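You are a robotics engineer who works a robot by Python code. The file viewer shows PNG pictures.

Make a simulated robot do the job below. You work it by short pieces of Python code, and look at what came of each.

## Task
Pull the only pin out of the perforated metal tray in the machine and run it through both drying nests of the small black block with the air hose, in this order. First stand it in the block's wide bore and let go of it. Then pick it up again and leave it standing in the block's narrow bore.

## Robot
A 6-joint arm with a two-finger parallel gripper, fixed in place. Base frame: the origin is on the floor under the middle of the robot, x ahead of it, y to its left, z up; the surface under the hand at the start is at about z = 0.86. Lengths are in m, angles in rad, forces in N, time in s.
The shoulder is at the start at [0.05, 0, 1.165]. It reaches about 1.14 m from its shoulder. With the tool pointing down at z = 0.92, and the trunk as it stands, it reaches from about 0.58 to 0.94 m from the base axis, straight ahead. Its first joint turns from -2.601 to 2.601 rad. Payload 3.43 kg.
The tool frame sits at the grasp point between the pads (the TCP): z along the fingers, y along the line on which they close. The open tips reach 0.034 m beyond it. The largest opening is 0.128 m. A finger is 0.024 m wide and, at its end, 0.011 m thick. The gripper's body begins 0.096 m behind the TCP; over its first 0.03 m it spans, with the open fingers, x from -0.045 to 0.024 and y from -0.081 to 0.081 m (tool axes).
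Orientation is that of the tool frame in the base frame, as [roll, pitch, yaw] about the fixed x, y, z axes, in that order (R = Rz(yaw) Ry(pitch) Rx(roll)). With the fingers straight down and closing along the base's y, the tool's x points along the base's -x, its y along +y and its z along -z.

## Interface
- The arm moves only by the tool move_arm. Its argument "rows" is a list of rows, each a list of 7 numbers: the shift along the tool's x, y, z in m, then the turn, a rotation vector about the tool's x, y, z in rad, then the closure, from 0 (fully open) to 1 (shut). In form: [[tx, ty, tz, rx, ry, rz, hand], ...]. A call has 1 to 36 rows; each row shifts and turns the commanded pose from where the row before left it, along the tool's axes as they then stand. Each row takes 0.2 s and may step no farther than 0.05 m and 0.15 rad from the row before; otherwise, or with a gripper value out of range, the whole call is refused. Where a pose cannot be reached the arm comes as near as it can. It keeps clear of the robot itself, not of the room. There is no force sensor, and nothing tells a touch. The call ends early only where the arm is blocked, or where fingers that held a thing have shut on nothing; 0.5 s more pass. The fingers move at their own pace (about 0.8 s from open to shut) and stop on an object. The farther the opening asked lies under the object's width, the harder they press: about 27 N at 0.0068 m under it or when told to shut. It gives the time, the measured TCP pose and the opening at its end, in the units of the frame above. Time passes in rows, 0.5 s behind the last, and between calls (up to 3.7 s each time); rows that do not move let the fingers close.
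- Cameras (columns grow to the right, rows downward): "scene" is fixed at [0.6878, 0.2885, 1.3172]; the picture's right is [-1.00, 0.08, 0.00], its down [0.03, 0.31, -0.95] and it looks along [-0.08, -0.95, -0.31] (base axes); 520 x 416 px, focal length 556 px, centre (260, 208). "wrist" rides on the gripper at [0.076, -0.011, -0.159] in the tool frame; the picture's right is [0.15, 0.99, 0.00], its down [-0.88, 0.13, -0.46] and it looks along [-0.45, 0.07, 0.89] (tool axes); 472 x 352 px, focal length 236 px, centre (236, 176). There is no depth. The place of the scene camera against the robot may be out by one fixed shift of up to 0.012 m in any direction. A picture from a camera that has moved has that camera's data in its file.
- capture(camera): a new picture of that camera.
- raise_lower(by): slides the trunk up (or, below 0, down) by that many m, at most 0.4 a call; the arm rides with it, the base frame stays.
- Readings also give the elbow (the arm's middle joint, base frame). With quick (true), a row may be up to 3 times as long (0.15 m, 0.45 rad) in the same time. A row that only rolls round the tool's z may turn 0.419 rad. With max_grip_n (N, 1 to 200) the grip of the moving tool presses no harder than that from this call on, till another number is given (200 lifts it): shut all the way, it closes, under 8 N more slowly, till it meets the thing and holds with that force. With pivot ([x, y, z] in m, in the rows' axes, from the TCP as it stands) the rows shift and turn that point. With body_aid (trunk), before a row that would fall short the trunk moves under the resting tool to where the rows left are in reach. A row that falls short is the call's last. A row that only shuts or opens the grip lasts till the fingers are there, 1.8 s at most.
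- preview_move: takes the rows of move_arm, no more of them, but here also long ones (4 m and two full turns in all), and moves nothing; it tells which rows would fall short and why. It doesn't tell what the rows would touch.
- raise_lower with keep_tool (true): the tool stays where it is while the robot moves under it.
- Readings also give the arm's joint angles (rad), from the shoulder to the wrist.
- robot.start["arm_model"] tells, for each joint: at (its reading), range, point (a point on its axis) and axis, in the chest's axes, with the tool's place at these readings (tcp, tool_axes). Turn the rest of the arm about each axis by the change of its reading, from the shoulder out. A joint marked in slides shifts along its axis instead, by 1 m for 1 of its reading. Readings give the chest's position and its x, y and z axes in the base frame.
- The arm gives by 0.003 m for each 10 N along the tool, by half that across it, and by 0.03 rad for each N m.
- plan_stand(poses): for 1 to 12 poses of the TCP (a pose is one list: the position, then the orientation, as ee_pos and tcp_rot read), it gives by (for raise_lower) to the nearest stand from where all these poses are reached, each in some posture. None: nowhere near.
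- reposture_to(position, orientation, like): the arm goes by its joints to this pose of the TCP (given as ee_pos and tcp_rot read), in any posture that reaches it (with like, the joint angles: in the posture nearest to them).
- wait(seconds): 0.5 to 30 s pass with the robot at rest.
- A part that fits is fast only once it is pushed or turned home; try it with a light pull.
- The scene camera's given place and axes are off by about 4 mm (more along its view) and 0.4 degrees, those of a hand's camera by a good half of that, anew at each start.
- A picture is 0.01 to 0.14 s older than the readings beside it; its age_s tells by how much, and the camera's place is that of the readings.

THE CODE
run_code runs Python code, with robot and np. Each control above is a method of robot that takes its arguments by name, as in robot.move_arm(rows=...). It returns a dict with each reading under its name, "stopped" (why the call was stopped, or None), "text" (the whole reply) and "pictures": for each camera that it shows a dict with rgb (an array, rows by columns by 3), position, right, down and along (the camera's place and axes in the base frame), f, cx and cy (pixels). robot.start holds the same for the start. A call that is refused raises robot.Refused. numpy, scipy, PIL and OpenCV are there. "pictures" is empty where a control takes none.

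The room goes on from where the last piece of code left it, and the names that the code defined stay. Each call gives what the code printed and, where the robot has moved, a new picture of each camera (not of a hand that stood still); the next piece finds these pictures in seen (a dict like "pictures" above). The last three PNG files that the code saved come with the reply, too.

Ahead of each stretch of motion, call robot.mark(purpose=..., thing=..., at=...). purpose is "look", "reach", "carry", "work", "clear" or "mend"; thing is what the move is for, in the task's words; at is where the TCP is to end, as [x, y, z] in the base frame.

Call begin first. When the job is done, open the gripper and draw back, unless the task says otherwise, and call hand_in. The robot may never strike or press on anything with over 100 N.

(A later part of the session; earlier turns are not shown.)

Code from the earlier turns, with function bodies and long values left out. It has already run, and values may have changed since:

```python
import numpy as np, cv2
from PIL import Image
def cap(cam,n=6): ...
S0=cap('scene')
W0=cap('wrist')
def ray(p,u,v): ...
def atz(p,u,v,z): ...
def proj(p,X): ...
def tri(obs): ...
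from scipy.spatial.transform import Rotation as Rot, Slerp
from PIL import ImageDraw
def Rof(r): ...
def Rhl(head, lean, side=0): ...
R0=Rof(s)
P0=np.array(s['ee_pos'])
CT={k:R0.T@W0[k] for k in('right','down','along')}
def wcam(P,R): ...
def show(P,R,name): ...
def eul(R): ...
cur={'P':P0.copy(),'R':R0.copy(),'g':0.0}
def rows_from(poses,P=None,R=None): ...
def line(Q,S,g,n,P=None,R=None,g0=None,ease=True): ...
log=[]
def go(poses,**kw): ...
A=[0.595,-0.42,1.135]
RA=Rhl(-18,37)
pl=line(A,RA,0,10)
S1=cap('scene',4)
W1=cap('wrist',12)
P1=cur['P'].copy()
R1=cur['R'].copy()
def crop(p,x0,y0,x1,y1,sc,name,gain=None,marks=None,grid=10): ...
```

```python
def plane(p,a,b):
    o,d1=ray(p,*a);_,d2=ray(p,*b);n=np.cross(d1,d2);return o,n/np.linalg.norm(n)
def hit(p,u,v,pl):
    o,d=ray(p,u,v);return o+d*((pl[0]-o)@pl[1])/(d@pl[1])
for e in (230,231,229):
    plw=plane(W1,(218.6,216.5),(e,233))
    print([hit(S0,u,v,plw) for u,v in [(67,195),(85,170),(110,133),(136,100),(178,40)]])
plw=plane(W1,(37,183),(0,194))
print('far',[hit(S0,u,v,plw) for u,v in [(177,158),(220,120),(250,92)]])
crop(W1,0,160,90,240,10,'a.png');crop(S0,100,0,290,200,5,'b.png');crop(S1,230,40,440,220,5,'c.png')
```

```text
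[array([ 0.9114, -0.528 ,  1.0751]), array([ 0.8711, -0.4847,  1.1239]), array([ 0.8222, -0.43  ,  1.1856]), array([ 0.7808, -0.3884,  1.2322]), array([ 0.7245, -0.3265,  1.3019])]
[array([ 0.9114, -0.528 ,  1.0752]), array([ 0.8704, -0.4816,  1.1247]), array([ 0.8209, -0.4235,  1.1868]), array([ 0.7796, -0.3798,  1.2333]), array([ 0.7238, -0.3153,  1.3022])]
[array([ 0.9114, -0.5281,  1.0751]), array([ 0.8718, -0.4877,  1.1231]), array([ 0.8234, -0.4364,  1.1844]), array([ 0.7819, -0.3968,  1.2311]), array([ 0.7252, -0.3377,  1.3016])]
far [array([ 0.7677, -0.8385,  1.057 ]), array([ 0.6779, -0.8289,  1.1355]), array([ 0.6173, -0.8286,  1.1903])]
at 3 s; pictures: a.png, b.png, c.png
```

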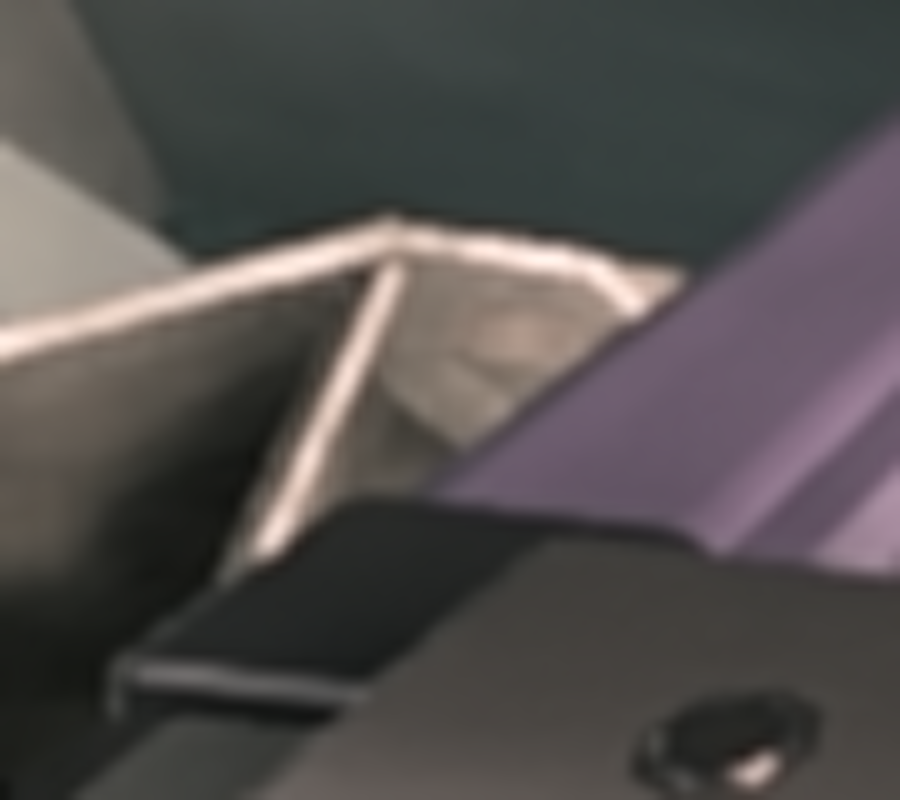

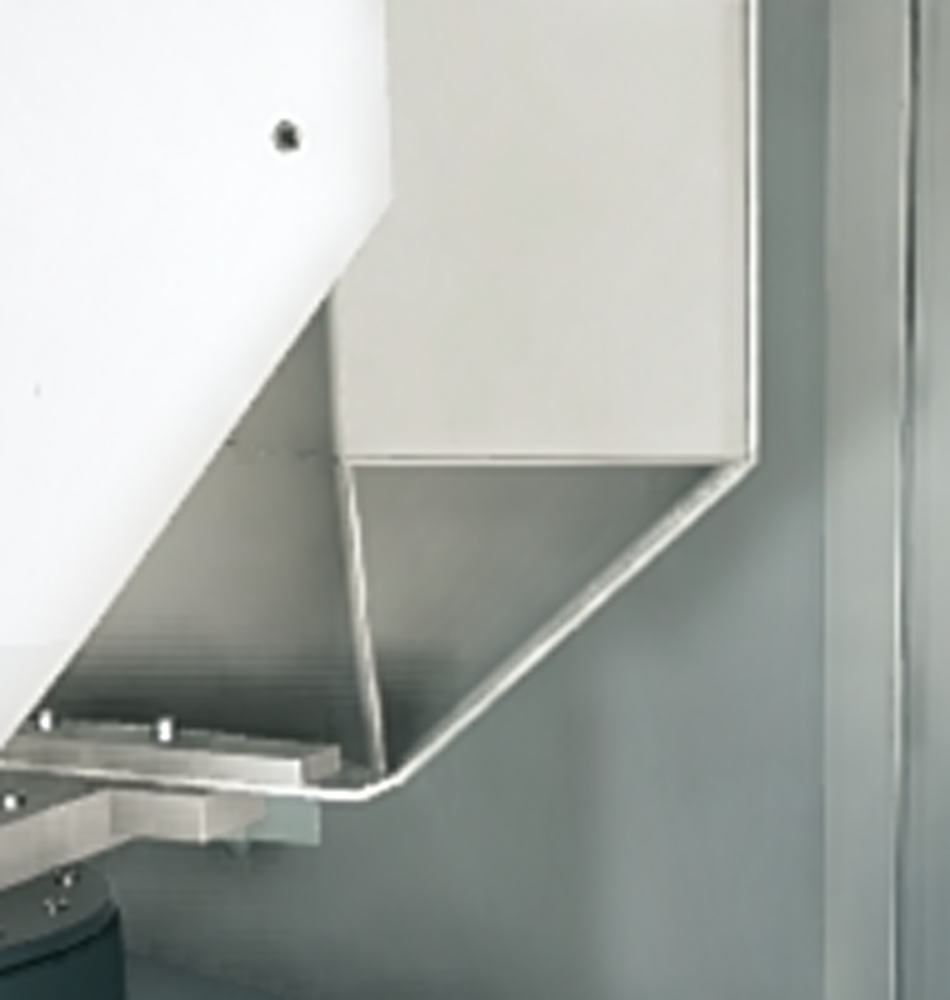

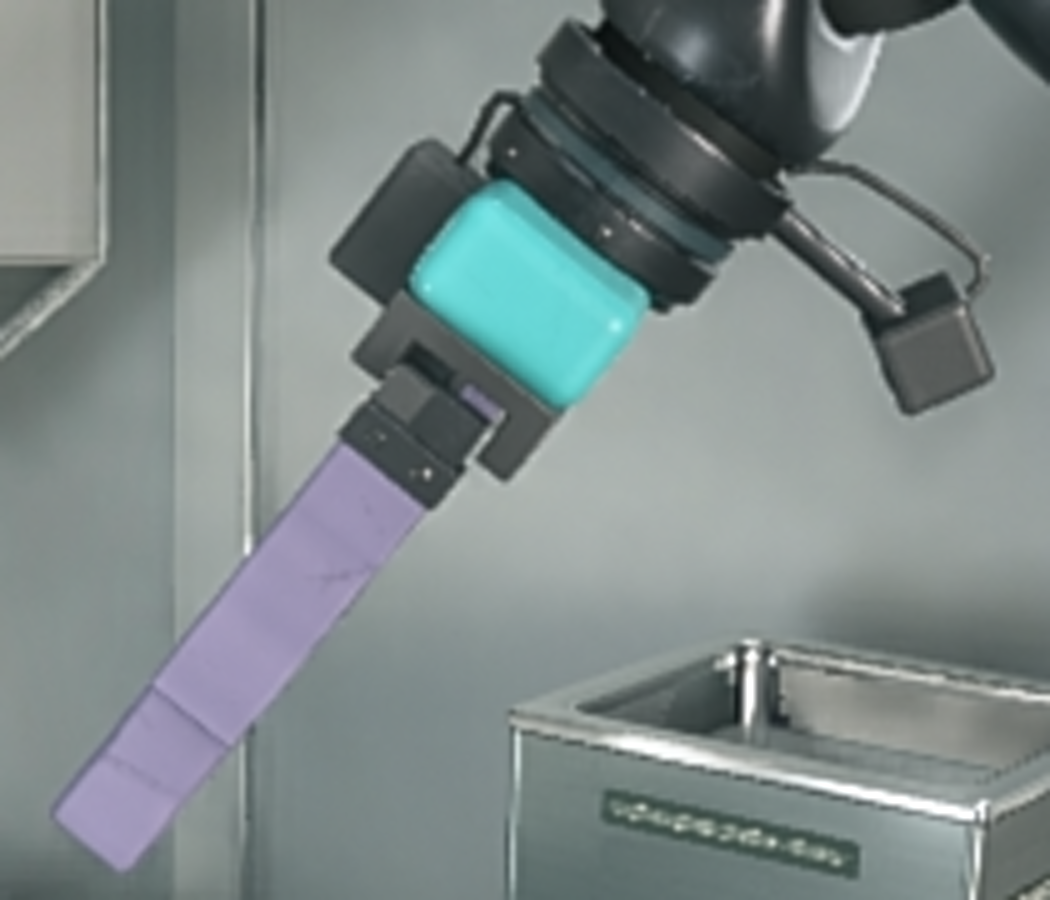

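```python
import time;t=time.time()
W1=cap('wrist',60); print(time.time()-t)
crop(W1,40,0,110,55,14,'a.png',gain=(0,35))
S1=cap('scene',20)
crop(S1,235,243,305,293,14,'b.png',gain=(0,70))
crop(S1,45,312,85,356,22,'c.png',gain='auto')
```

```text
14.357103109359741
at 3 s; pictures: a.png, b.png, c.png
```

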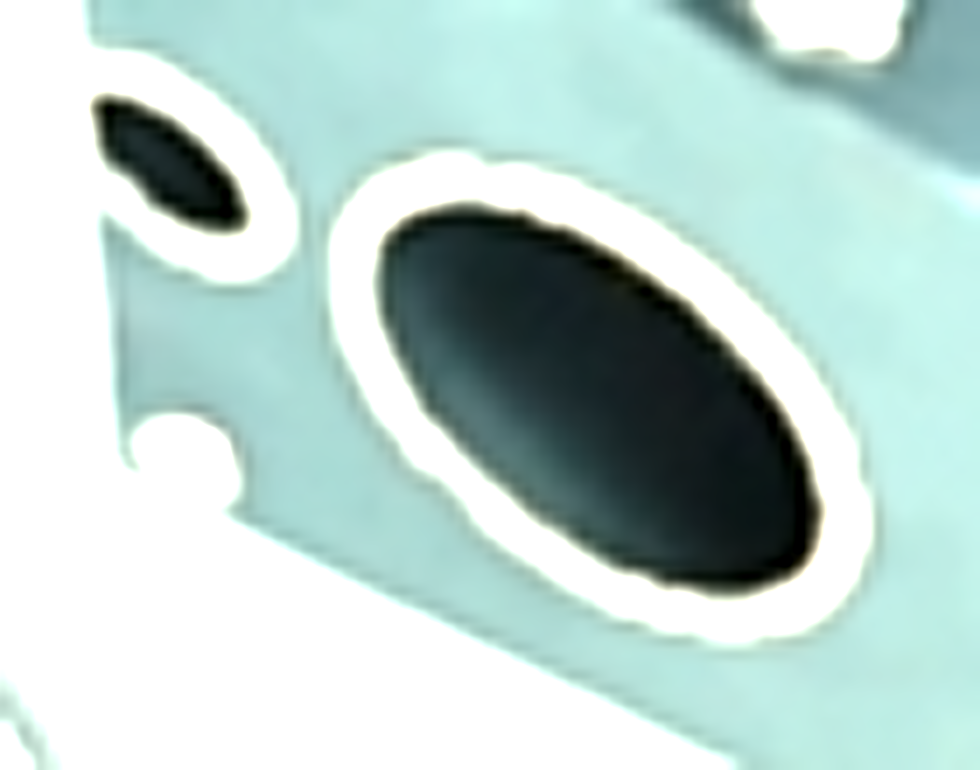

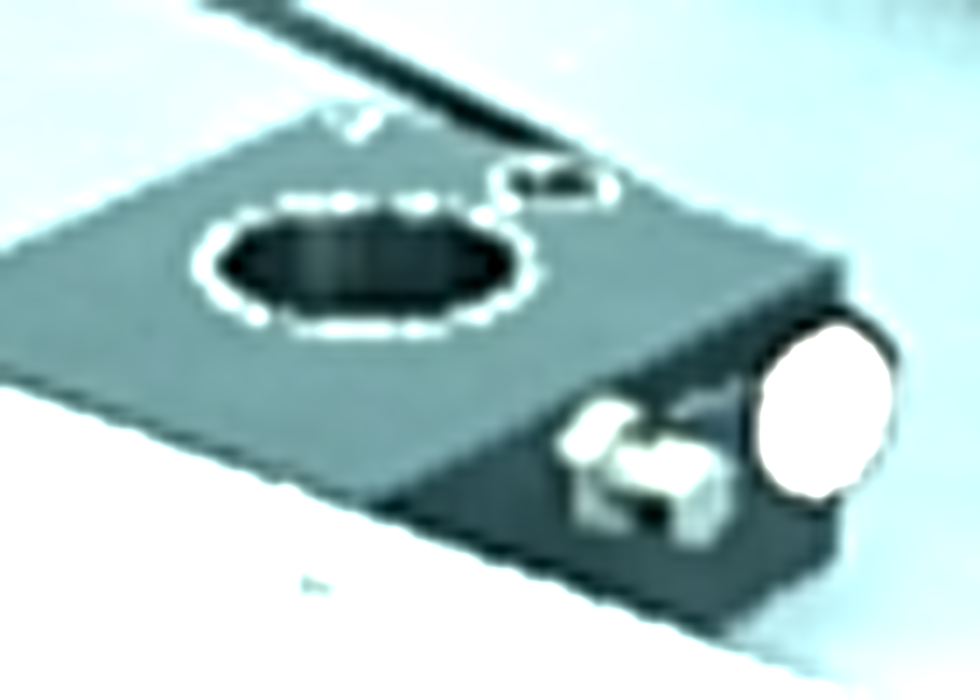

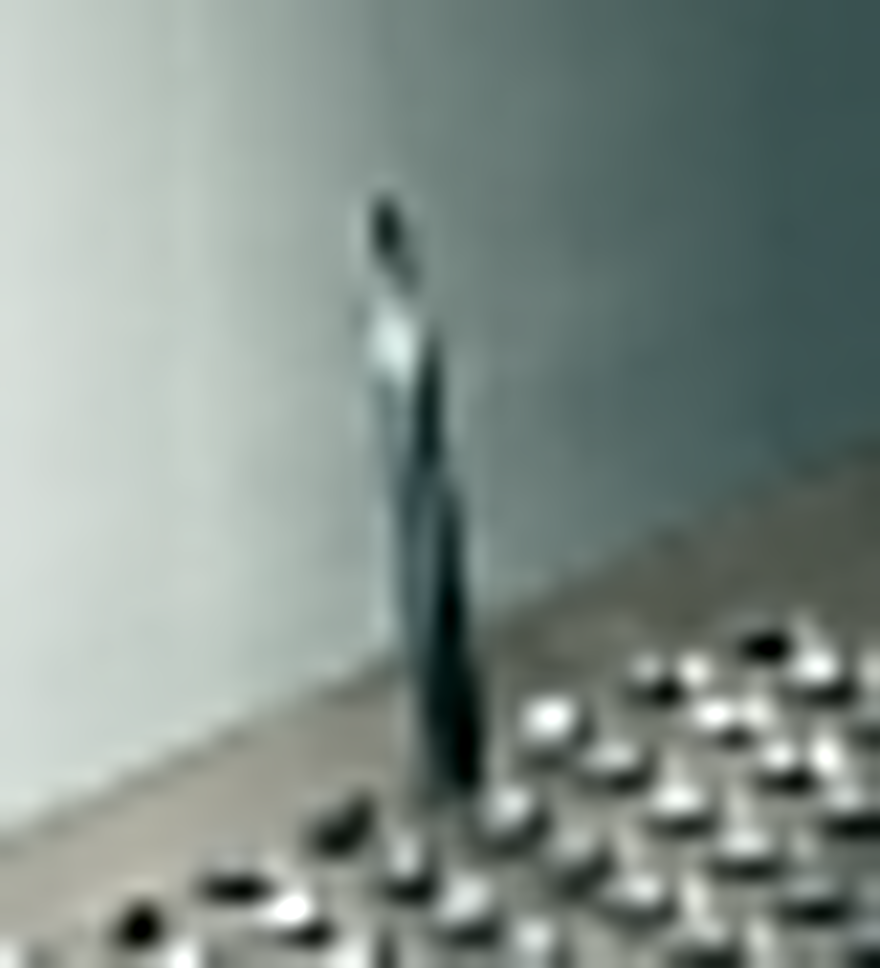

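```python
from scipy.optimize import least_squares
views={'W0':(P0,R0),'W1':(P1,R1)}
feat={
'post':{'S':(316.5,299),'W0':(233.7,208)},
'cl1':{'S':(425.5,202),'W0':(259.5,182)},
'cl2':{'S':(464.5,181),'W0':(180,81)},
'screw':{'S':(505.5,391),'W0':(333,110.3)},
'stud0':{'S':(313,313.5),'W0':(247.3,211.5)},
'pinb':{'S':(65.6,348.3),'W1':(303.7,145)},
'pint':{'S':(62.5,321),'W1':(304.5,161)},
'wide':{'S':(261.1,262),'W1':(82.9,28.3)},
'nar':{'S':(274.6,256.1),'W1':(52.3,11.9)},
'pfc':{'S':(165,245.5),'W1':(111.3,120.3)},
'tc':{'S':(86,331.5),'W1':(284.5,140.7)},
's1':{'S':(257.7,283.3),'W1':(152.3,30.7)},
's2':{'S':(226.3,280.2),'W1':(159.7,65.3)},
's3':{'S':(173.3,305.2),'W1':(224.7,99.7)},
's4':{'S':(182.4,321.6),'W1':(252,89.7)},
's5':{'S':(223.2,341.7),'W1':(286.5,54.3)},
's6':{'S':(262.2,346.6),'W1':(299.5,14)},
's7':{'S':(174.2,350.6),'W1':(299.5,89)},
's8':{'S':(75.8,291.5),'W1':(217.3,149.7)},
's9':{'S':(119.2,322.4),'W1':(252.7,124)},
's10':{'S':(167,256),'W1':(132,115.7)},
}
# tool-fixed points: (tool xyz, camera, view, pixel)
toolobs=[([0.012,-0.0641,0.034],'W','W0',(163.7,131.7)),([-0.012,-0.0641,0.034],'W','W0',(164,157)),
([0.012,0.0641,0.034],'W','W0',(314,152.7)),([-0.012,0.0641,0.034],'W','W0',(306.7,175.3)),
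([0.012,0.0751,0.034],'S','W1',(254.8,214.8)),([-0.012,0.0751,0.034],'S','W1',(240.3,203.5)),
([0,0.0751,0.034],'S','W0',(484.7,157.2)),([0,-0.0641,0.034],'S','W0',(444.2,138.3))]
def adj(c,x):
    Q=Rot.from_rotvec(x[3:6]).as_matrix();o=dict(c);o['position']=c['position']+x[:3]
    for k in('right','down','along'):o[k]=Q@c[k]
    return o
CT0=dict(CT)
def cams(x):
    S=adj({k:S0[k] for k in('position','right','down','along','f','cx','cy')},x[:6]);C=adj(CT0,x[6:12]);o={'S':S}
    for k,(P,R) in views.items():
        c={a:R@C[a] for a in('right','down','along')};c['position']=P+R@C['position'];c.update(f=W0['f'],cx=236.,cy=176.);o[k]=c
    return o,C
def BA(verbose=True):
    global CT,CAM,PTS
    names=list(feat);c,_=cams(np.zeros(12))
    X0=np.concatenate([np.zeros(12)]+[tri([(c[k],*uv) for k,uv in feat[n].items()])[0] for n in names])
    def res(x):
        c,_=cams(x);r=list(x[:3]/0.008)+list(x[3:6]/0.006)+list(x[6:9]/0.002)+list(x[9:12]/0.004)
        for i,n in enumerate(names):
            for k,uv in feat[n].items(): r+=list((proj(c[k],x[12+3*i:15+3*i])-uv)/0.4)
        for T,cm,v,uv in toolobs:
            P,R=views[v];r+=list((proj(c['S' if cm=='S' else v],P+R@np.array(T))-uv)/0.7)
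        return np.array(r)
    o=least_squares(res,X0,loss='soft_l1',x_scale=0.001);x=o.x;CAM,CT=cams(x)
    cov=np.linalg.inv(o.jac.T@o.jac);sd=np.sqrt(np.diag(cov))
    PTS={n:x[12+3*i:15+3*i] for i,n in enumerate(names)}
    print('scene',x[:6],'wrist',x[6:12],'cost',o.cost)
    if verbose:
        for i,n in enumerate(names): print(n,PTS[n],sd[12+3*i:15+3*i],{k:np.round(proj(CAM[k],PTS[n])-uv,1).tolist() for k,uv in feat[n].items()})
        for T,cm,v,uv in toolobs:
            P,R=views[v];print(T,cm,v,np.round(proj(CAM['S' if cm=='S' else v],P+R@np.array(T))-uv,1))
BA()
edgeC=np.array([[0.911,-0.528,1.075]])+np.linspace(0,1,30)[:,None]*np.array([-0.187,0.2,0.227])
edgeC=np.vstack([edgeC,edgeC[-1]+np.linspace(0,0.2,10)[:,None]*[0,0,1]])
def clear(pl,E=edgeC):
    out=[]
    for P,R,g in pl:
        Wc=P-0.246*R[:,2];A_=np.array([0.05,0,1.165]);t=np.linspace(0,1,40)[:,None]
        Q=np.vstack([A_+(Wc-A_)*t,Wc+(P-Wc)*t]);out.append(np.linalg.norm(Q[:,None]-E[None],axis=2).min())
    return np.array(out)
def bez(ctrl,S,g,n,rot=lambda t:t,gf=lambda t:t):
    C=[cur['P']]+[np.array(c,float) for c in ctrl];sl=Slerp([0,1],Rot.from_matrix([cur['R'],S]));out=[]
    def ev(t):
        c=C
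        while len(c)>1:c=[a*(1-t)+b*t for a,b in zip(c[:-1],c[1:])]
        return c[0]
    ts=np.linspace(0,1,400);L=np.r_[0,np.cumsum(np.linalg.norm(np.diff([ev(t) for t in ts],axis=0),axis=1))];L/=L[-1]
    for i in range(1,n+1):
        t=i/n;t=min(1,0.35*t+0.65*(3*t*t-2*t**3))
        out.append((ev(np.interp(t,L,ts)),sl(min(1,max(0,rot(t)))).as_matrix(),cur['g']+(g-cur['g'])*min(1,max(0,gf(t)))))
    return out
RG=Rhl(-35,22);GP=np.array([0.004,0,0.034])
pin=PTS['pint'].copy();TG=pin+[0,0,-0.019]-RG@GP;B=TG-0.045*RG[:,2]
pl=bez([[0.73,-0.31,1.04],B],RG,0.75,11,rot=lambda t:t**1.5)
print(TG,B,clear(pl));print(robot.preview_move(rows=rows_from(pl+[(TG,RG,0.75)]))['text'])
```

```text
scene [-0.0118 -0.0052 -0.0054 -0.0081  0.0026 -0.0024] wrist [-0.0001 -0.0007  0.001  -0.001  -0.0017  0.0029] cost 10.983601602056739
post [ 0.5238 -0.4825  0.9154] [0.001  0.0013 0.0014] {'S': [-0.0, -0.0], 'W0': [0.0, -0.1]}
cl1 [ 0.3705 -0.4694  1.0728] [0.0007 0.0007 0.0008] {'S': [-0.1, -0.1], 'W0': [0.1, -0.1]}
cl2 [ 0.264  -0.5746  1.074 ] [0.0007 0.0007 0.0012] {'S': [0.3, 0.1], 'W0': [-0.1, 0.1]}
screw [ 0.3003 -0.3129  0.858 ] [0.0013 0.0015 0.0013] {'S': [-0.3, -0.0], 'W0': [0.3, -0.3]}
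stud0 [ 0.5344 -0.4507  0.9078] [0.001  0.0014 0.0014] {'S': [0.1, 0.0], 'W0': [-0.1, 0.1]}
pinb [ 0.8694 -0.3505  0.9275] [0.0019 0.0014 0.0017] {'S': [-0.0, -0.1], 'W1': [0.0, -0.1]}
pint [ 0.8692 -0.3506  0.9663] [0.0018 0.0013 0.0015] {'S': [-0.0, -0.0], 'W1': [0.0, -0.1]}
wide [ 0.5945 -0.659   0.9037] [0.0014 0.0028 0.0026] {'S': [0.1, 0.1], 'W1': [-0.0, 0.1]}
nar [ 0.5678 -0.6813  0.906 ] [0.0014 0.0033 0.0029] {'S': [-0.3, -0.3], 'W1': [0.1, -0.2]}
pfc [ 0.7774 -0.7518  0.9057] [0.0027 0.0036 0.003 ] {'S': [-0.1, -0.1], 'W1': [0.0, -0.1]}
tc [ 0.8521 -0.3895  0.9277] [0.0019 0.0013 0.0018] {'S': [0.1, 0.1], 'W1': [-0.1, 0.3]}
s1 [ 0.6091 -0.5589  0.909 ] [0.0012 0.0017 0.002 ] {'S': [-0.1, -0.1], 'W1': [0.0, -0.1]}
s2 [ 0.661  -0.5753  0.909 ] [0.0015 0.0018 0.0021] {'S': [-0.1, -0.1], 'W1': [0.0, -0.1]}
s3 [ 0.7441 -0.4918  0.9088] [0.0016 0.0013 0.0019] {'S': [0.1, 0.1], 'W1': [-0.0, 0.1]}
s4 [ 0.7276 -0.4405  0.9084] [0.0014 0.0012 0.0017] {'S': [0.1, 0.1], 'W1': [-0.1, 0.2]}
s5 [ 0.6699 -0.3834  0.9073] [0.001  0.001  0.0015] {'S': [-0.0, -0.0], 'W1': [0.0, -0.0]}
s6 [ 0.6182 -0.3675  0.907 ] [0.0009 0.0009 0.0015] {'S': [-0.1, -0.1], 'W1': [0.0, -0.1]}
s7 [ 0.7346 -0.3634  0.9091] [0.0013 0.0011 0.0016] {'S': [0.1, 0.1], 'W1': [-0.0, 0.1]}
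s8 [ 0.9033 -0.5497  0.9095] [0.0027 0.0019 0.0024] {'S': [0.1, 0.2], 'W1': [-0.1, 0.4]}
s9 [ 0.8199 -0.452   0.905 ] [0.0019 0.0014 0.0019] {'S': [0.0, 0.0], 'W1': [-0.0, 0.0]}
s10 [ 0.7691 -0.6962  0.9058] [0.0025 0.0029 0.0027] {'S': [0.1, 0.1], 'W1': [-0.0, 0.1]}
[0.012, -0.0641, 0.034] W W0 [ 0.7 -0.6]
[-0.012, -0.0641, 0.034] W W0 [0.2 0.6]
[0.012, 0.0641, 0.034] W W0 [-0.4 -1.1]
[-0.012, 0.0641, 0.034] W W0 [-0.8  0.7]
[0.012, 0.0751, 0.034] S W1 [0.4 0.1]
[-0.012, 0.0751, 0.034] S W1 [-0.5 -1.1]
[0, 0.0751, 0.034] S W0 [0.4 0.1]
[0, -0.0641, 0.034] S W0 [0.2 0. ]
[ 0.8618 -0.3454  0.9803] [ 0.848  -0.3357  1.022 ] [0.2069 0.1977 0.1833 0.1644 0.1427 0.1189 0.0947 0.0756 0.0704 0.0733
 0.0774]
every row is in reach
at 3 s; pictures: scene, wrist
```

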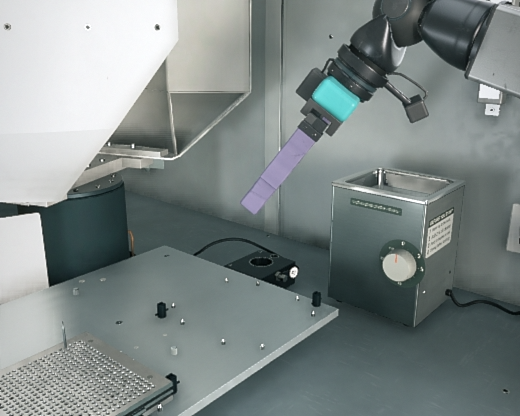

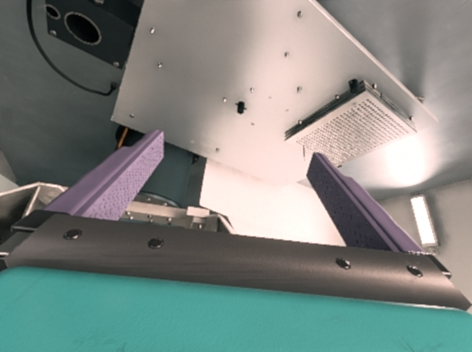

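```python
plw=plane(CAM['W1'],(218.6,216.5),(230,233))
E=[hit(CAM['S'],u,v,plw) for u,v in [(67,195),(85,170),(110,133),(136,100),(178,40)]];print(E)
zc=E[2][2];print('crease',atz(CAM['S'],112,129.5,zc),atz(CAM['S'],0,134.2,zc))
plw=plane(CAM['W1'],(37,183),(0,194))
print('far',[hit(CAM['S'],u,v,plw) for u,v in [(177,158),(220,120),(250,92)]])
edgeC=E[0]+np.linspace(0,1,30)[:,None]*(E[-1]-E[0]);edgeC=np.vstack([edgeC,edgeC[-1]+np.linspace(0,0.2,10)[:,None]*[0,0,1]])
RG=Rhl(-42,22);TG=pin+[0,0,-0.019]-RG@GP;B=TG-0.04*RG[:,2]
pl=bez([[0.73,-0.29,1.04],B],RG,0.75,11,rot=lambda t:t**1.2)
print(TG,B,clear(pl,edgeC));print(robot.preview_move(rows=rows_from(pl+[(TG,RG,0.75),(TG+[0,0,0.04],RG,0.75)]))['text'])
print(np.abs(np.array(rows_from(pl))).max(0))
```

```text
[array([ 0.8933, -0.5216,  1.0798]), array([ 0.8542, -0.4802,  1.1271]), array([ 0.8067, -0.4275,  1.1872]), array([ 0.7662, -0.3873,  1.2329]), array([ 0.7109, -0.3272,  1.3014])]
crease [ 0.8085 -0.4536  1.1872] [ 0.9415 -0.4288  1.1872]
far [array([ 0.7513, -0.8265,  1.0648]), array([ 0.6632, -0.8172,  1.142 ]), array([ 0.6037, -0.8172,  1.196 ])]
[ 0.8625 -0.3445  0.9803] [ 0.8513 -0.3345  1.0174] [0.1959 0.1855 0.1689 0.1489 0.1274 0.1063 0.0883 0.0804 0.0849 0.092
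 0.0951]
every row is in reach
[0.0177 0.0264 0.0246 0.0265 0.0328 0.0466 0.75  ]
at 3 s; pictures: scene, wrist
```

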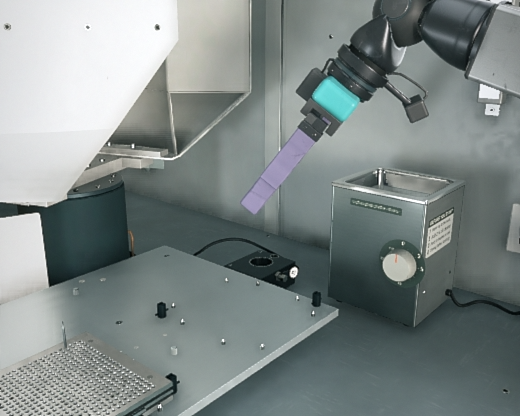

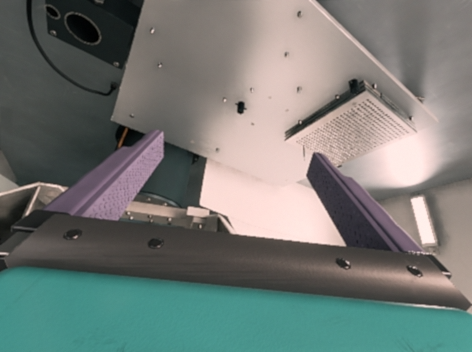

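```python
pl=bez([[0.73,-0.29,1.04],B],RG,0.8,11,rot=lambda t:t**1.2)
robot.mark(purpose='reach',thing='pin in the perforated tray',at=[float(x) for x in TG])
r=go(pl)
S2=cap('scene',8);W2=cap('wrist',24);views['W2']=(cur['P'].copy(),cur['R'].copy())
c=wcam(*views['W2']);print(proj(c,PTS['pinb']),proj(c,PTS['pint']))
crop(W2,0,0,472,352,3,'a.png');crop(W2,200,85,280,175,11,'b.png',marks=[proj(c,PTS['pinb']),proj(c,PTS['pint'])]);crop(S2,20,250,130,360,9,'c.png')
```

```text
clock: 5.2
ee_pos: [0.8512, -0.3346, 1.0185]
tcp_rot: [3.138, 0.386, 2.408]
gripper_width: 0.0262
joint angles: [0.358, 1.674, 0.0, 0.267, -0.14, -1.314, 0.387]
elbow: [0.6908, -0.2399, 1.2382]
joints allow a turn about the tool's z of: [2.618, -3.316]
trunk travel left (down, up): [-0.64, 0.07]
chest position: [-0.0002, 0.0001, 1.1645]
chest axes: [[1.0, 0.0002, 0.0001], [-0.0002, 1.0, 0.0], [-0.0001, 0.0, 1.0]]
err [-0.0001 -0.0001  0.0011] [ 0.0011 -0.0037  0.0008] stopped None
[239.5134 123.7313] [237.7507 148.0082]
at 5 s; pictures: scene, wrist, a.png, b.png, c.png
```

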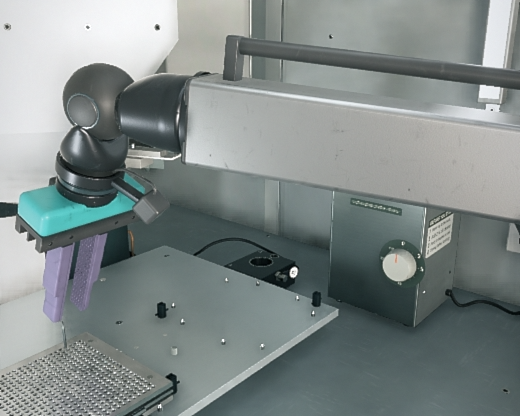

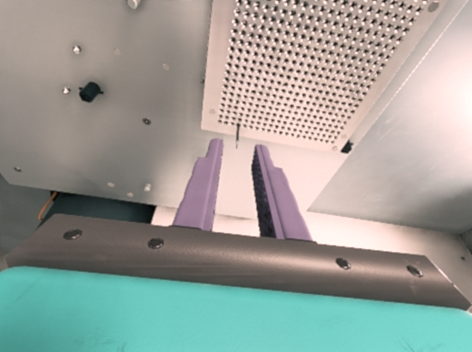

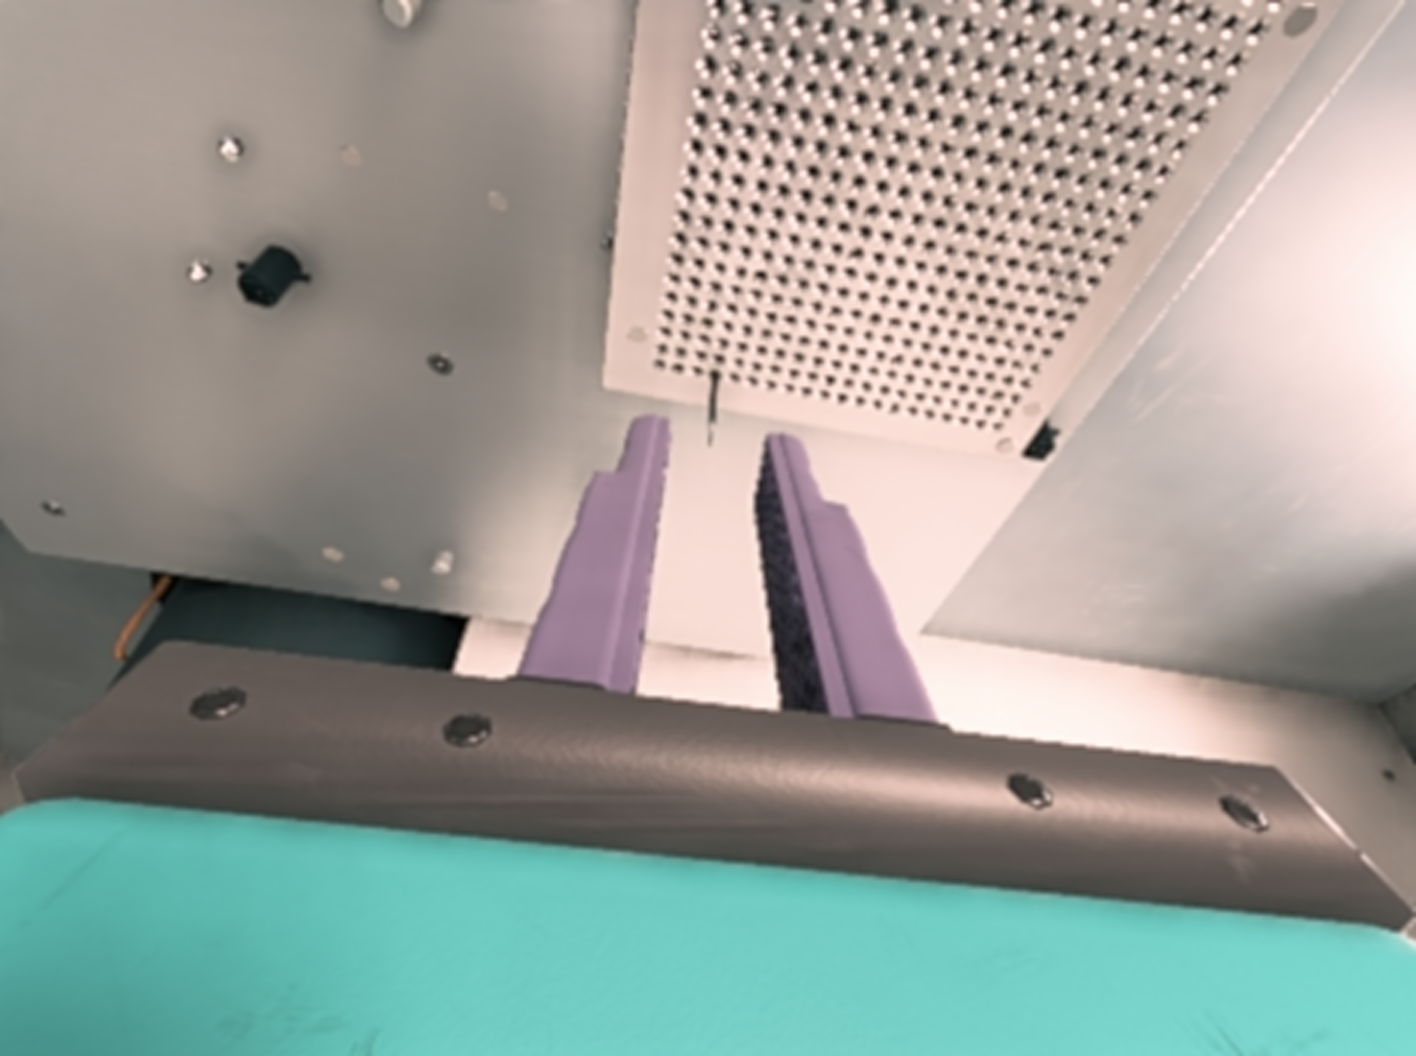

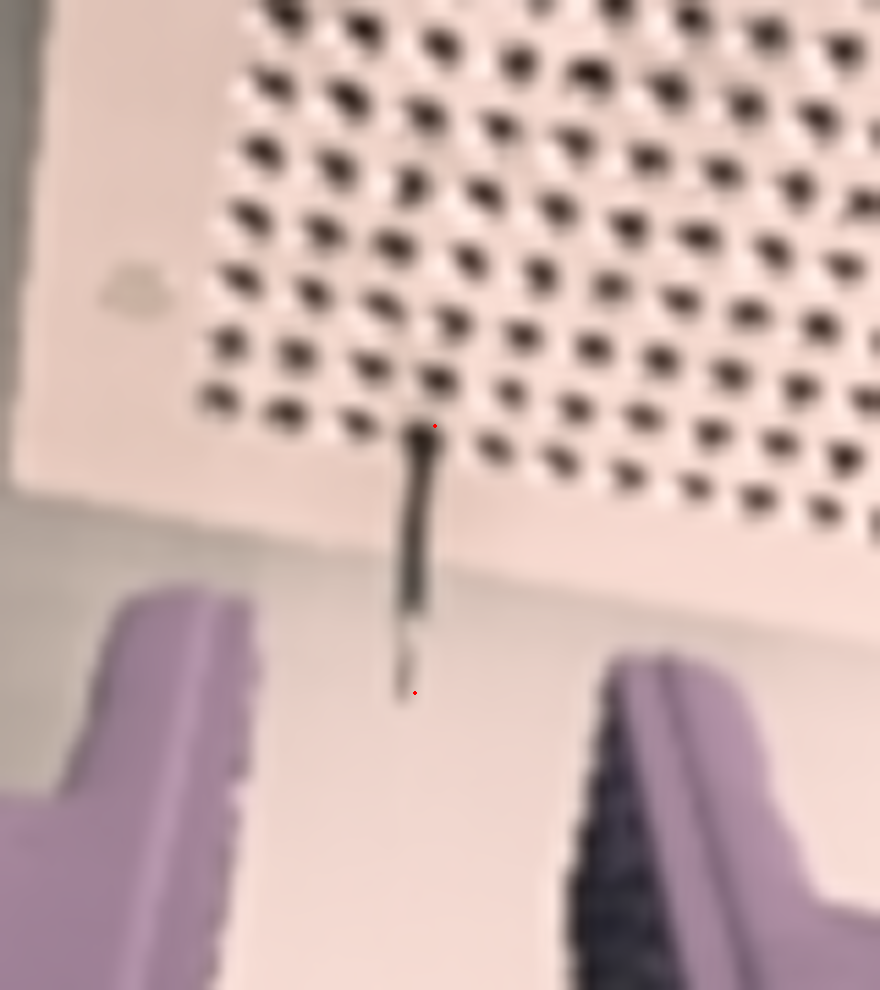

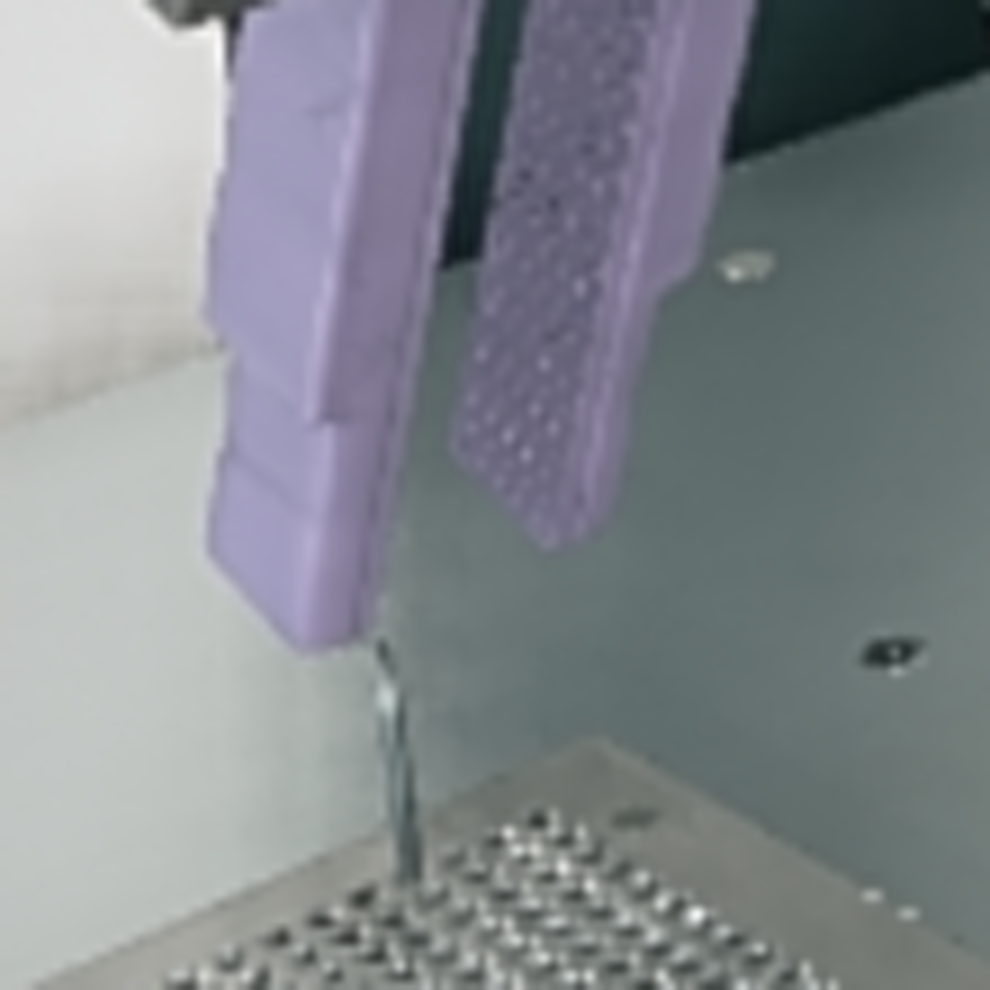

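```python
for n,uv in dict(pinb=(238.4,124.8),pint=(236.5,149),tc=(201.1,129.5),s3=(66.3,90.3),s4=(76.8,49.6),s8=(147.7,187.5),s9=(146.7,121.3),s10=(17.5,169.3),pfc=(9.5,183)).items(): feat[n]['W2']=uv
toolobs+=[([0.012,-0.0131,0.034],'W','W2',(223.0,139.0)),([0.012,0.0131,0.034],'W','W2',(255.5,144.3)),
([0.012,-0.0131,0.034],'S','W2',(80.7,311.3)),([-0.012,-0.0131,0.034],'S','W2',(70,300.6)),([0.012,0.0241,0.034],'S','W2',(53.8,323)),([-0.012,0.0241,0.034],'S','W2',(43,311.7))]
BA()
P,R=views['W2'];print('pin in tool',R.T@(PTS['pinb']-P),R.T@(PTS['pint']-P))
g=W2['rgb'].mean(2)
for v in range(126,150,2):
    row=g[v,232:244];bg=(row[0]+row[-1])/2;d=np.clip(bg-row,0,None);print(v,np.round(row),round((d*(np.arange(232,244)+.5)).sum()/d.sum(),2))
```

```text
scene [-0.0118 -0.0059 -0.0061 -0.0095  0.0003 -0.0032] wrist [ 0.0005  0.0002  0.0014  0.0025 -0.0047  0.0036] cost 19.187805758933486
post [ 0.5243 -0.4832  0.9157] [0.0008 0.001  0.0011] {'S': [-0.1, -0.1], 'W0': [0.1, -0.2]}
cl1 [ 0.3708 -0.4696  1.0727] [0.0006 0.0006 0.0008] {'S': [-0.1, -0.1], 'W0': [0.1, -0.1]}
cl2 [ 0.2643 -0.5747  1.0737] [0.0006 0.0006 0.0011] {'S': [0.3, 0.1], 'W0': [-0.1, 0.1]}
screw [ 0.3011 -0.3138  0.8574] [0.0011 0.0013 0.0011] {'S': [-0.4, -0.0], 'W0': [0.4, -0.4]}
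stud0 [ 0.5349 -0.4515  0.9081] [0.0008 0.001  0.001 ] {'S': [0.0, 0.0], 'W0': [-0.0, 0.0]}
pinb [ 0.8697 -0.352   0.9281] [0.0006 0.0007 0.0009] {'S': [0.0, -0.1], 'W1': [-0.2, -0.1], 'W2': [0.1, -0.0]}
pint [ 0.8693 -0.3519  0.9668] [0.0006 0.0007 0.0008] {'S': [0.1, -0.0], 'W1': [-0.1, -0.0], 'W2': [0.1, 0.0]}
wide [ 0.5946 -0.6597  0.9042] [0.0009 0.0015 0.0015] {'S': [0.1, 0.1], 'W1': [-0.0, 0.1]}
nar [ 0.5679 -0.6819  0.9065] [0.0009 0.0018 0.0017] {'S': [-0.2, -0.2], 'W1': [0.0, -0.2]}
pfc [ 0.7772 -0.7528  0.9067] [0.001  0.0016 0.0015] {'S': [0.1, -0.1], 'W1': [0.1, -0.2], 'W2': [0.1, 0.2]}
tc [ 0.8525 -0.3905  0.9285] [0.0006 0.0008 0.001 ] {'S': [-0.0, 0.2], 'W1': [0.0, 0.5], 'W2': [-0.1, -0.1]}
s1 [ 0.6093 -0.5593  0.9096] [0.0007 0.0011 0.0011] {'S': [-0.0, -0.0], 'W1': [0.0, -0.0]}
s2 [ 0.6611 -0.5759  0.9096] [0.0008 0.0012 0.0011] {'S': [-0.1, -0.1], 'W1': [0.0, -0.1]}
s3 [ 0.7443 -0.4925  0.9094] [0.0005 0.001  0.0009] {'S': [0.1, 0.2], 'W1': [0.0, 0.1], 'W2': [-0.1, 0.1]}
s4 [ 0.7285 -0.4415  0.9087] [0.0005 0.0009 0.0009] {'S': [-0.2, 0.3], 'W1': [-0.1, 0.4], 'W2': [-0.1, -0.1]}
s5 [ 0.6703 -0.3841  0.9078] [0.0006 0.0009 0.0008] {'S': [0.0, 0.0], 'W1': [-0.0, 0.0]}
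s6 [ 0.6186 -0.3681  0.9074] [0.0006 0.0008 0.0007] {'S': [-0.1, -0.0], 'W1': [0.0, -0.1]}
s7 [ 0.7349 -0.3643  0.9096] [0.0006 0.0009 0.0008] {'S': [0.1, 0.1], 'W1': [-0.1, 0.2]}
s8 [ 0.9038 -0.5509  0.9107] [0.0009 0.0014 0.0013] {'S': [-0.1, 0.1], 'W1': [-0.1, 0.5], 'W2': [-0.1, -0.2]}
s9 [ 0.82   -0.4531  0.9058] [0.0006 0.001  0.001 ] {'S': [0.2, 0.0], 'W1': [-0.0, 0.0], 'W2': [0.1, 0.1]}
s10 [ 0.7695 -0.6976  0.9069] [0.0009 0.0015 0.0014] {'S': [-0.1, -0.0], 'W1': [-0.1, 0.3], 'W2': [0.0, -0.3]}
[0.012, -0.0641, 0.034] W W0 [ 0.5 -0.6]
[-0.012, -0.0641, 0.034] W W0 [0.  0.5]
[0.012, 0.0641, 0.034] W W0 [-0.4 -1. ]
[-0.012, 0.0641, 0.034] W W0 [-0.8  0.8]
[0.012, 0.0751, 0.034] S W1 [0.5 0.4]
[-0.012, 0.0751, 0.034] S W1 [-0.5 -0.8]
[0, 0.0751, 0.034] S W0 [ 0.5 -0.2]
[0, -0.0641, 0.034] S W0 [ 0.3 -0.1]
[0.012, -0.0131, 0.034] W W2 [2.1 0.5]
[0.012, 0.0131, 0.034] W W2 [ 0.1 -0.6]
[0.012, -0.0131, 0.034] S W2 [0.5 0.1]
[-0.012, -0.0131, 0.034] S W2 [-0.4 -0.9]
[0.012, 0.0241, 0.034] S W2 [0.6 0.5]
[-0.012, 0.0241, 0.034] S W2 [-0.3 -0.6]
pin in tool [ 0.0105 -0.0009  0.0933] [-0.0038 -0.0009  0.0573]
126 [209. 212. 216. 212. 176.  98.  56. 111. 176. 216. 228. 190.] 238.59
128 [207. 206. 206. 208. 189. 113.  82. 154. 202. 209. 211. 215.] 238.08
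130 [209. 209. 210. 206. 171.  99. 104. 177. 205. 207. 207. 209.] 238.01
132 [212. 211. 214. 205. 147.  81. 117. 192. 210. 209. 210. 212.] 237.76
134 [204. 206. 212. 203. 138.  76. 124. 200. 215. 214. 215. 216.] 237.42
136 [190. 192. 196. 186. 126.  76. 125. 193. 200. 201. 206. 209.] 237.17
138 [198. 198. 202. 189. 124.  78. 125. 189. 201. 196. 195. 194.] 237.55
140 [203. 203. 203. 186. 139. 129. 153. 193. 203. 201. 201. 200.] 237.43
142 [208. 208. 208. 198. 178. 197. 202. 204. 206. 206. 206. 206.] 237.14
144 [210. 210. 212. 204. 172. 180. 207. 212. 210. 210. 211. 210.] 236.88
146 [212. 212. 215. 202. 154. 181. 211. 214. 213. 213. 213. 213.] 236.69
148 [213. 214. 216. 206. 180. 200. 216. 216. 215. 215. 215. 215.] 236.57
at 5 s; pictures: none, as the robot has not moved
```

```python
GP=np.array([0.006,0,0.034])
pin=(PTS['pinb']+PTS['pint'])/2+0.0004*RG[:,1];pin[2]=0.9455
TG=pin-RG@GP
r=go(line(TG,RG,0.88,5))
S3=cap('scene',8);W3=cap('wrist',24);views['W3']=(cur['P'].copy(),cur['R'].copy())
c=wcam(*views['W3']);P,R=views['W3'];print(proj(c,PTS['pinb']),proj(c,PTS['pint']));print('pin in tool',R.T@(PTS['pinb']-P),R.T@(PTS['pint']-P))
crop(W3,210,120,270,185,15,'b.png',marks=[proj(c,PTS['pinb']),proj(c,PTS['pint'])]+[proj(c,P+R@[x,y*r['gripper_width']/2,0.034]) for x in(-.012,.012) for y in(-1,0,1)]);crop(S3,25,285,105,365,12,'c.png')
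```

```text
clock: 6.6
ee_pos: [0.8662, -0.3491, 0.9797]
tcp_rot: [-3.136, 0.38, 2.411]
gripper_width: 0.0149
joint angles: [0.365, 1.625, 0.0, 0.283, -0.145, -1.272, 0.386]
elbow: [0.7056, -0.2488, 1.2025]
joints allow a turn about the tool's z of: [2.618, -3.316]
trunk travel left (down, up): [-0.64, 0.07]
chest position: [-0.0, -0.0001, 1.1645]
chest axes: [[1.0, 0.0001, 0.0], [-0.0001, 1.0, 0.0002], [0.0, -0.0002, 1.0]]
err [ 0.0017 -0.0022  0.0004] [-0.0012  0.0064  0.0004] stopped None
[241.0823 132.9558] [238.7165 163.3603]
pin in tool [0.0149 0.0004 0.0496] [0.0009 0.0001 0.0135]
at 7 s; pictures: scene, wrist, b.png, c.png
```

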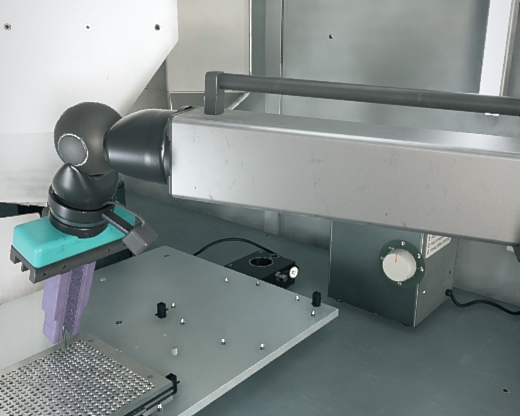

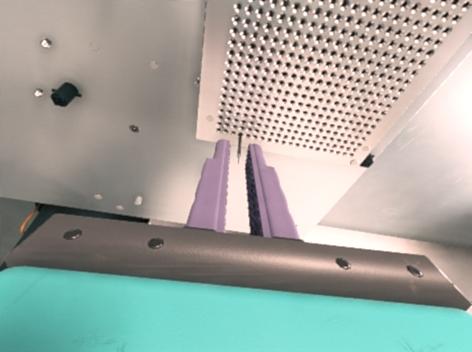

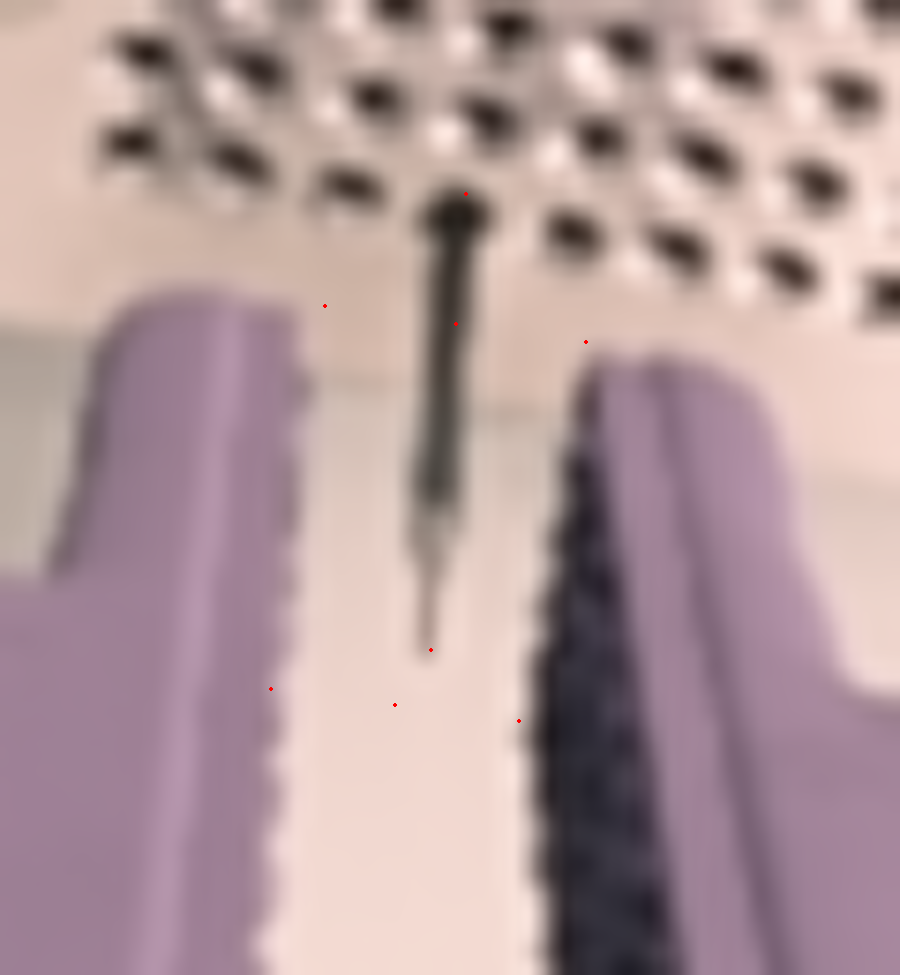

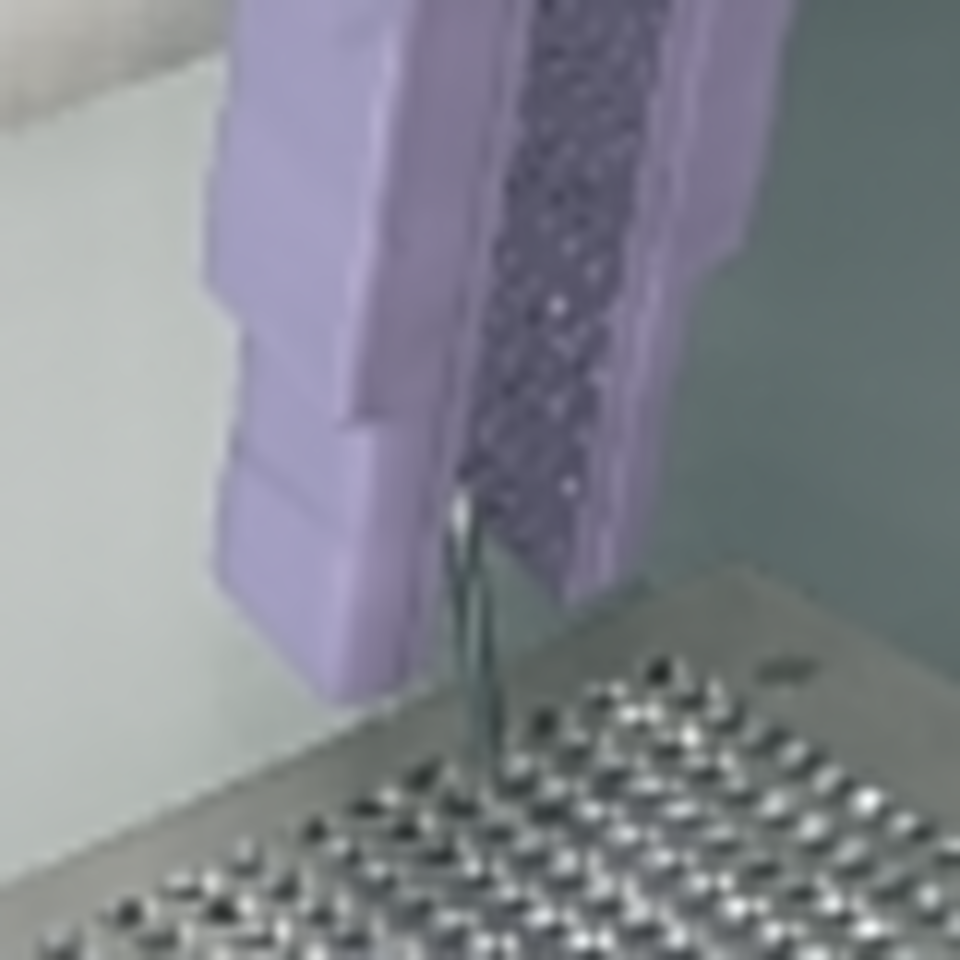

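```python
r=go([(cur['P'],cur['R'],1.0),(cur['P'],cur['R'],1.0)],max_grip_n=15)
S4=cap('scene',8);W4=cap('wrist',16);views['W4']=(cur['P'].copy(),cur['R'].copy())
crop(W4,210,110,270,175,15,'a.png')
print('width',r['gripper_width'])
robot.mark(purpose='work',thing='pull the pin out of the tray',at=[float(x) for x in cur['P']+[0,0,0.042]])
r=go(line(cur['P']+[0,0,0.042],cur['R'],1.0,7))
S5=cap('scene',12);W5=cap('wrist',24);views['W5']=(cur['P'].copy(),cur['R'].copy())
crop(W5,210,100,270,165,15,'b.png');crop(S5,25,280,105,360,12,'c.png')
```

```text
clock: 7.5
ee_pos: [0.866, -0.3488, 0.9797]
tcp_rot: [-3.136, 0.38, 2.411]
gripper_width: 0.0017
joint angles: [0.365, 1.625, 0.0, 0.283, -0.145, -1.272, 0.386]
elbow: [0.705, -0.2479, 1.1988]
joints allow a turn about the tool's z of: [2.618, -3.316]
trunk travel left (down, up): [-0.64, 0.07]
chest position: [-0.0001, 0.0001, 1.1645]
chest axes: [[1.0, 0.0001, 0.0001], [-0.0001, 1.0, 0.0], [-0.0001, 0.0, 1.0]]
err [-0.0002  0.0003  0.    ] [0. 0. 0.] stopped None
width 0.0017
clock: 9.2
ee_pos: [0.8658, -0.3464, 1.0214]
tcp_rot: [-3.136, 0.38, 2.411]
gripper_width: 0.0019
joint angles: [0.365, 1.677, 0.0, 0.286, -0.143, -1.325, 0.377]
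elbow: [0.7064, -0.2507, 1.2373]
joints allow a turn about the tool's z of: [2.618, -3.316]
trunk travel left (down, up): [-0.64, 0.07]
chest position: [-0.0001, 0.0001, 1.1645]
chest axes: [[1.0, 0.0001, 0.0001], [-0.0001, 1.0, 0.0], [-0.0001, 0.0, 1.0]]
err [-0.0002  0.0024 -0.0003] [-0. -0.  0.] stopped None
at 9 s; pictures: scene, wrist, a.png, b.png, c.png
```

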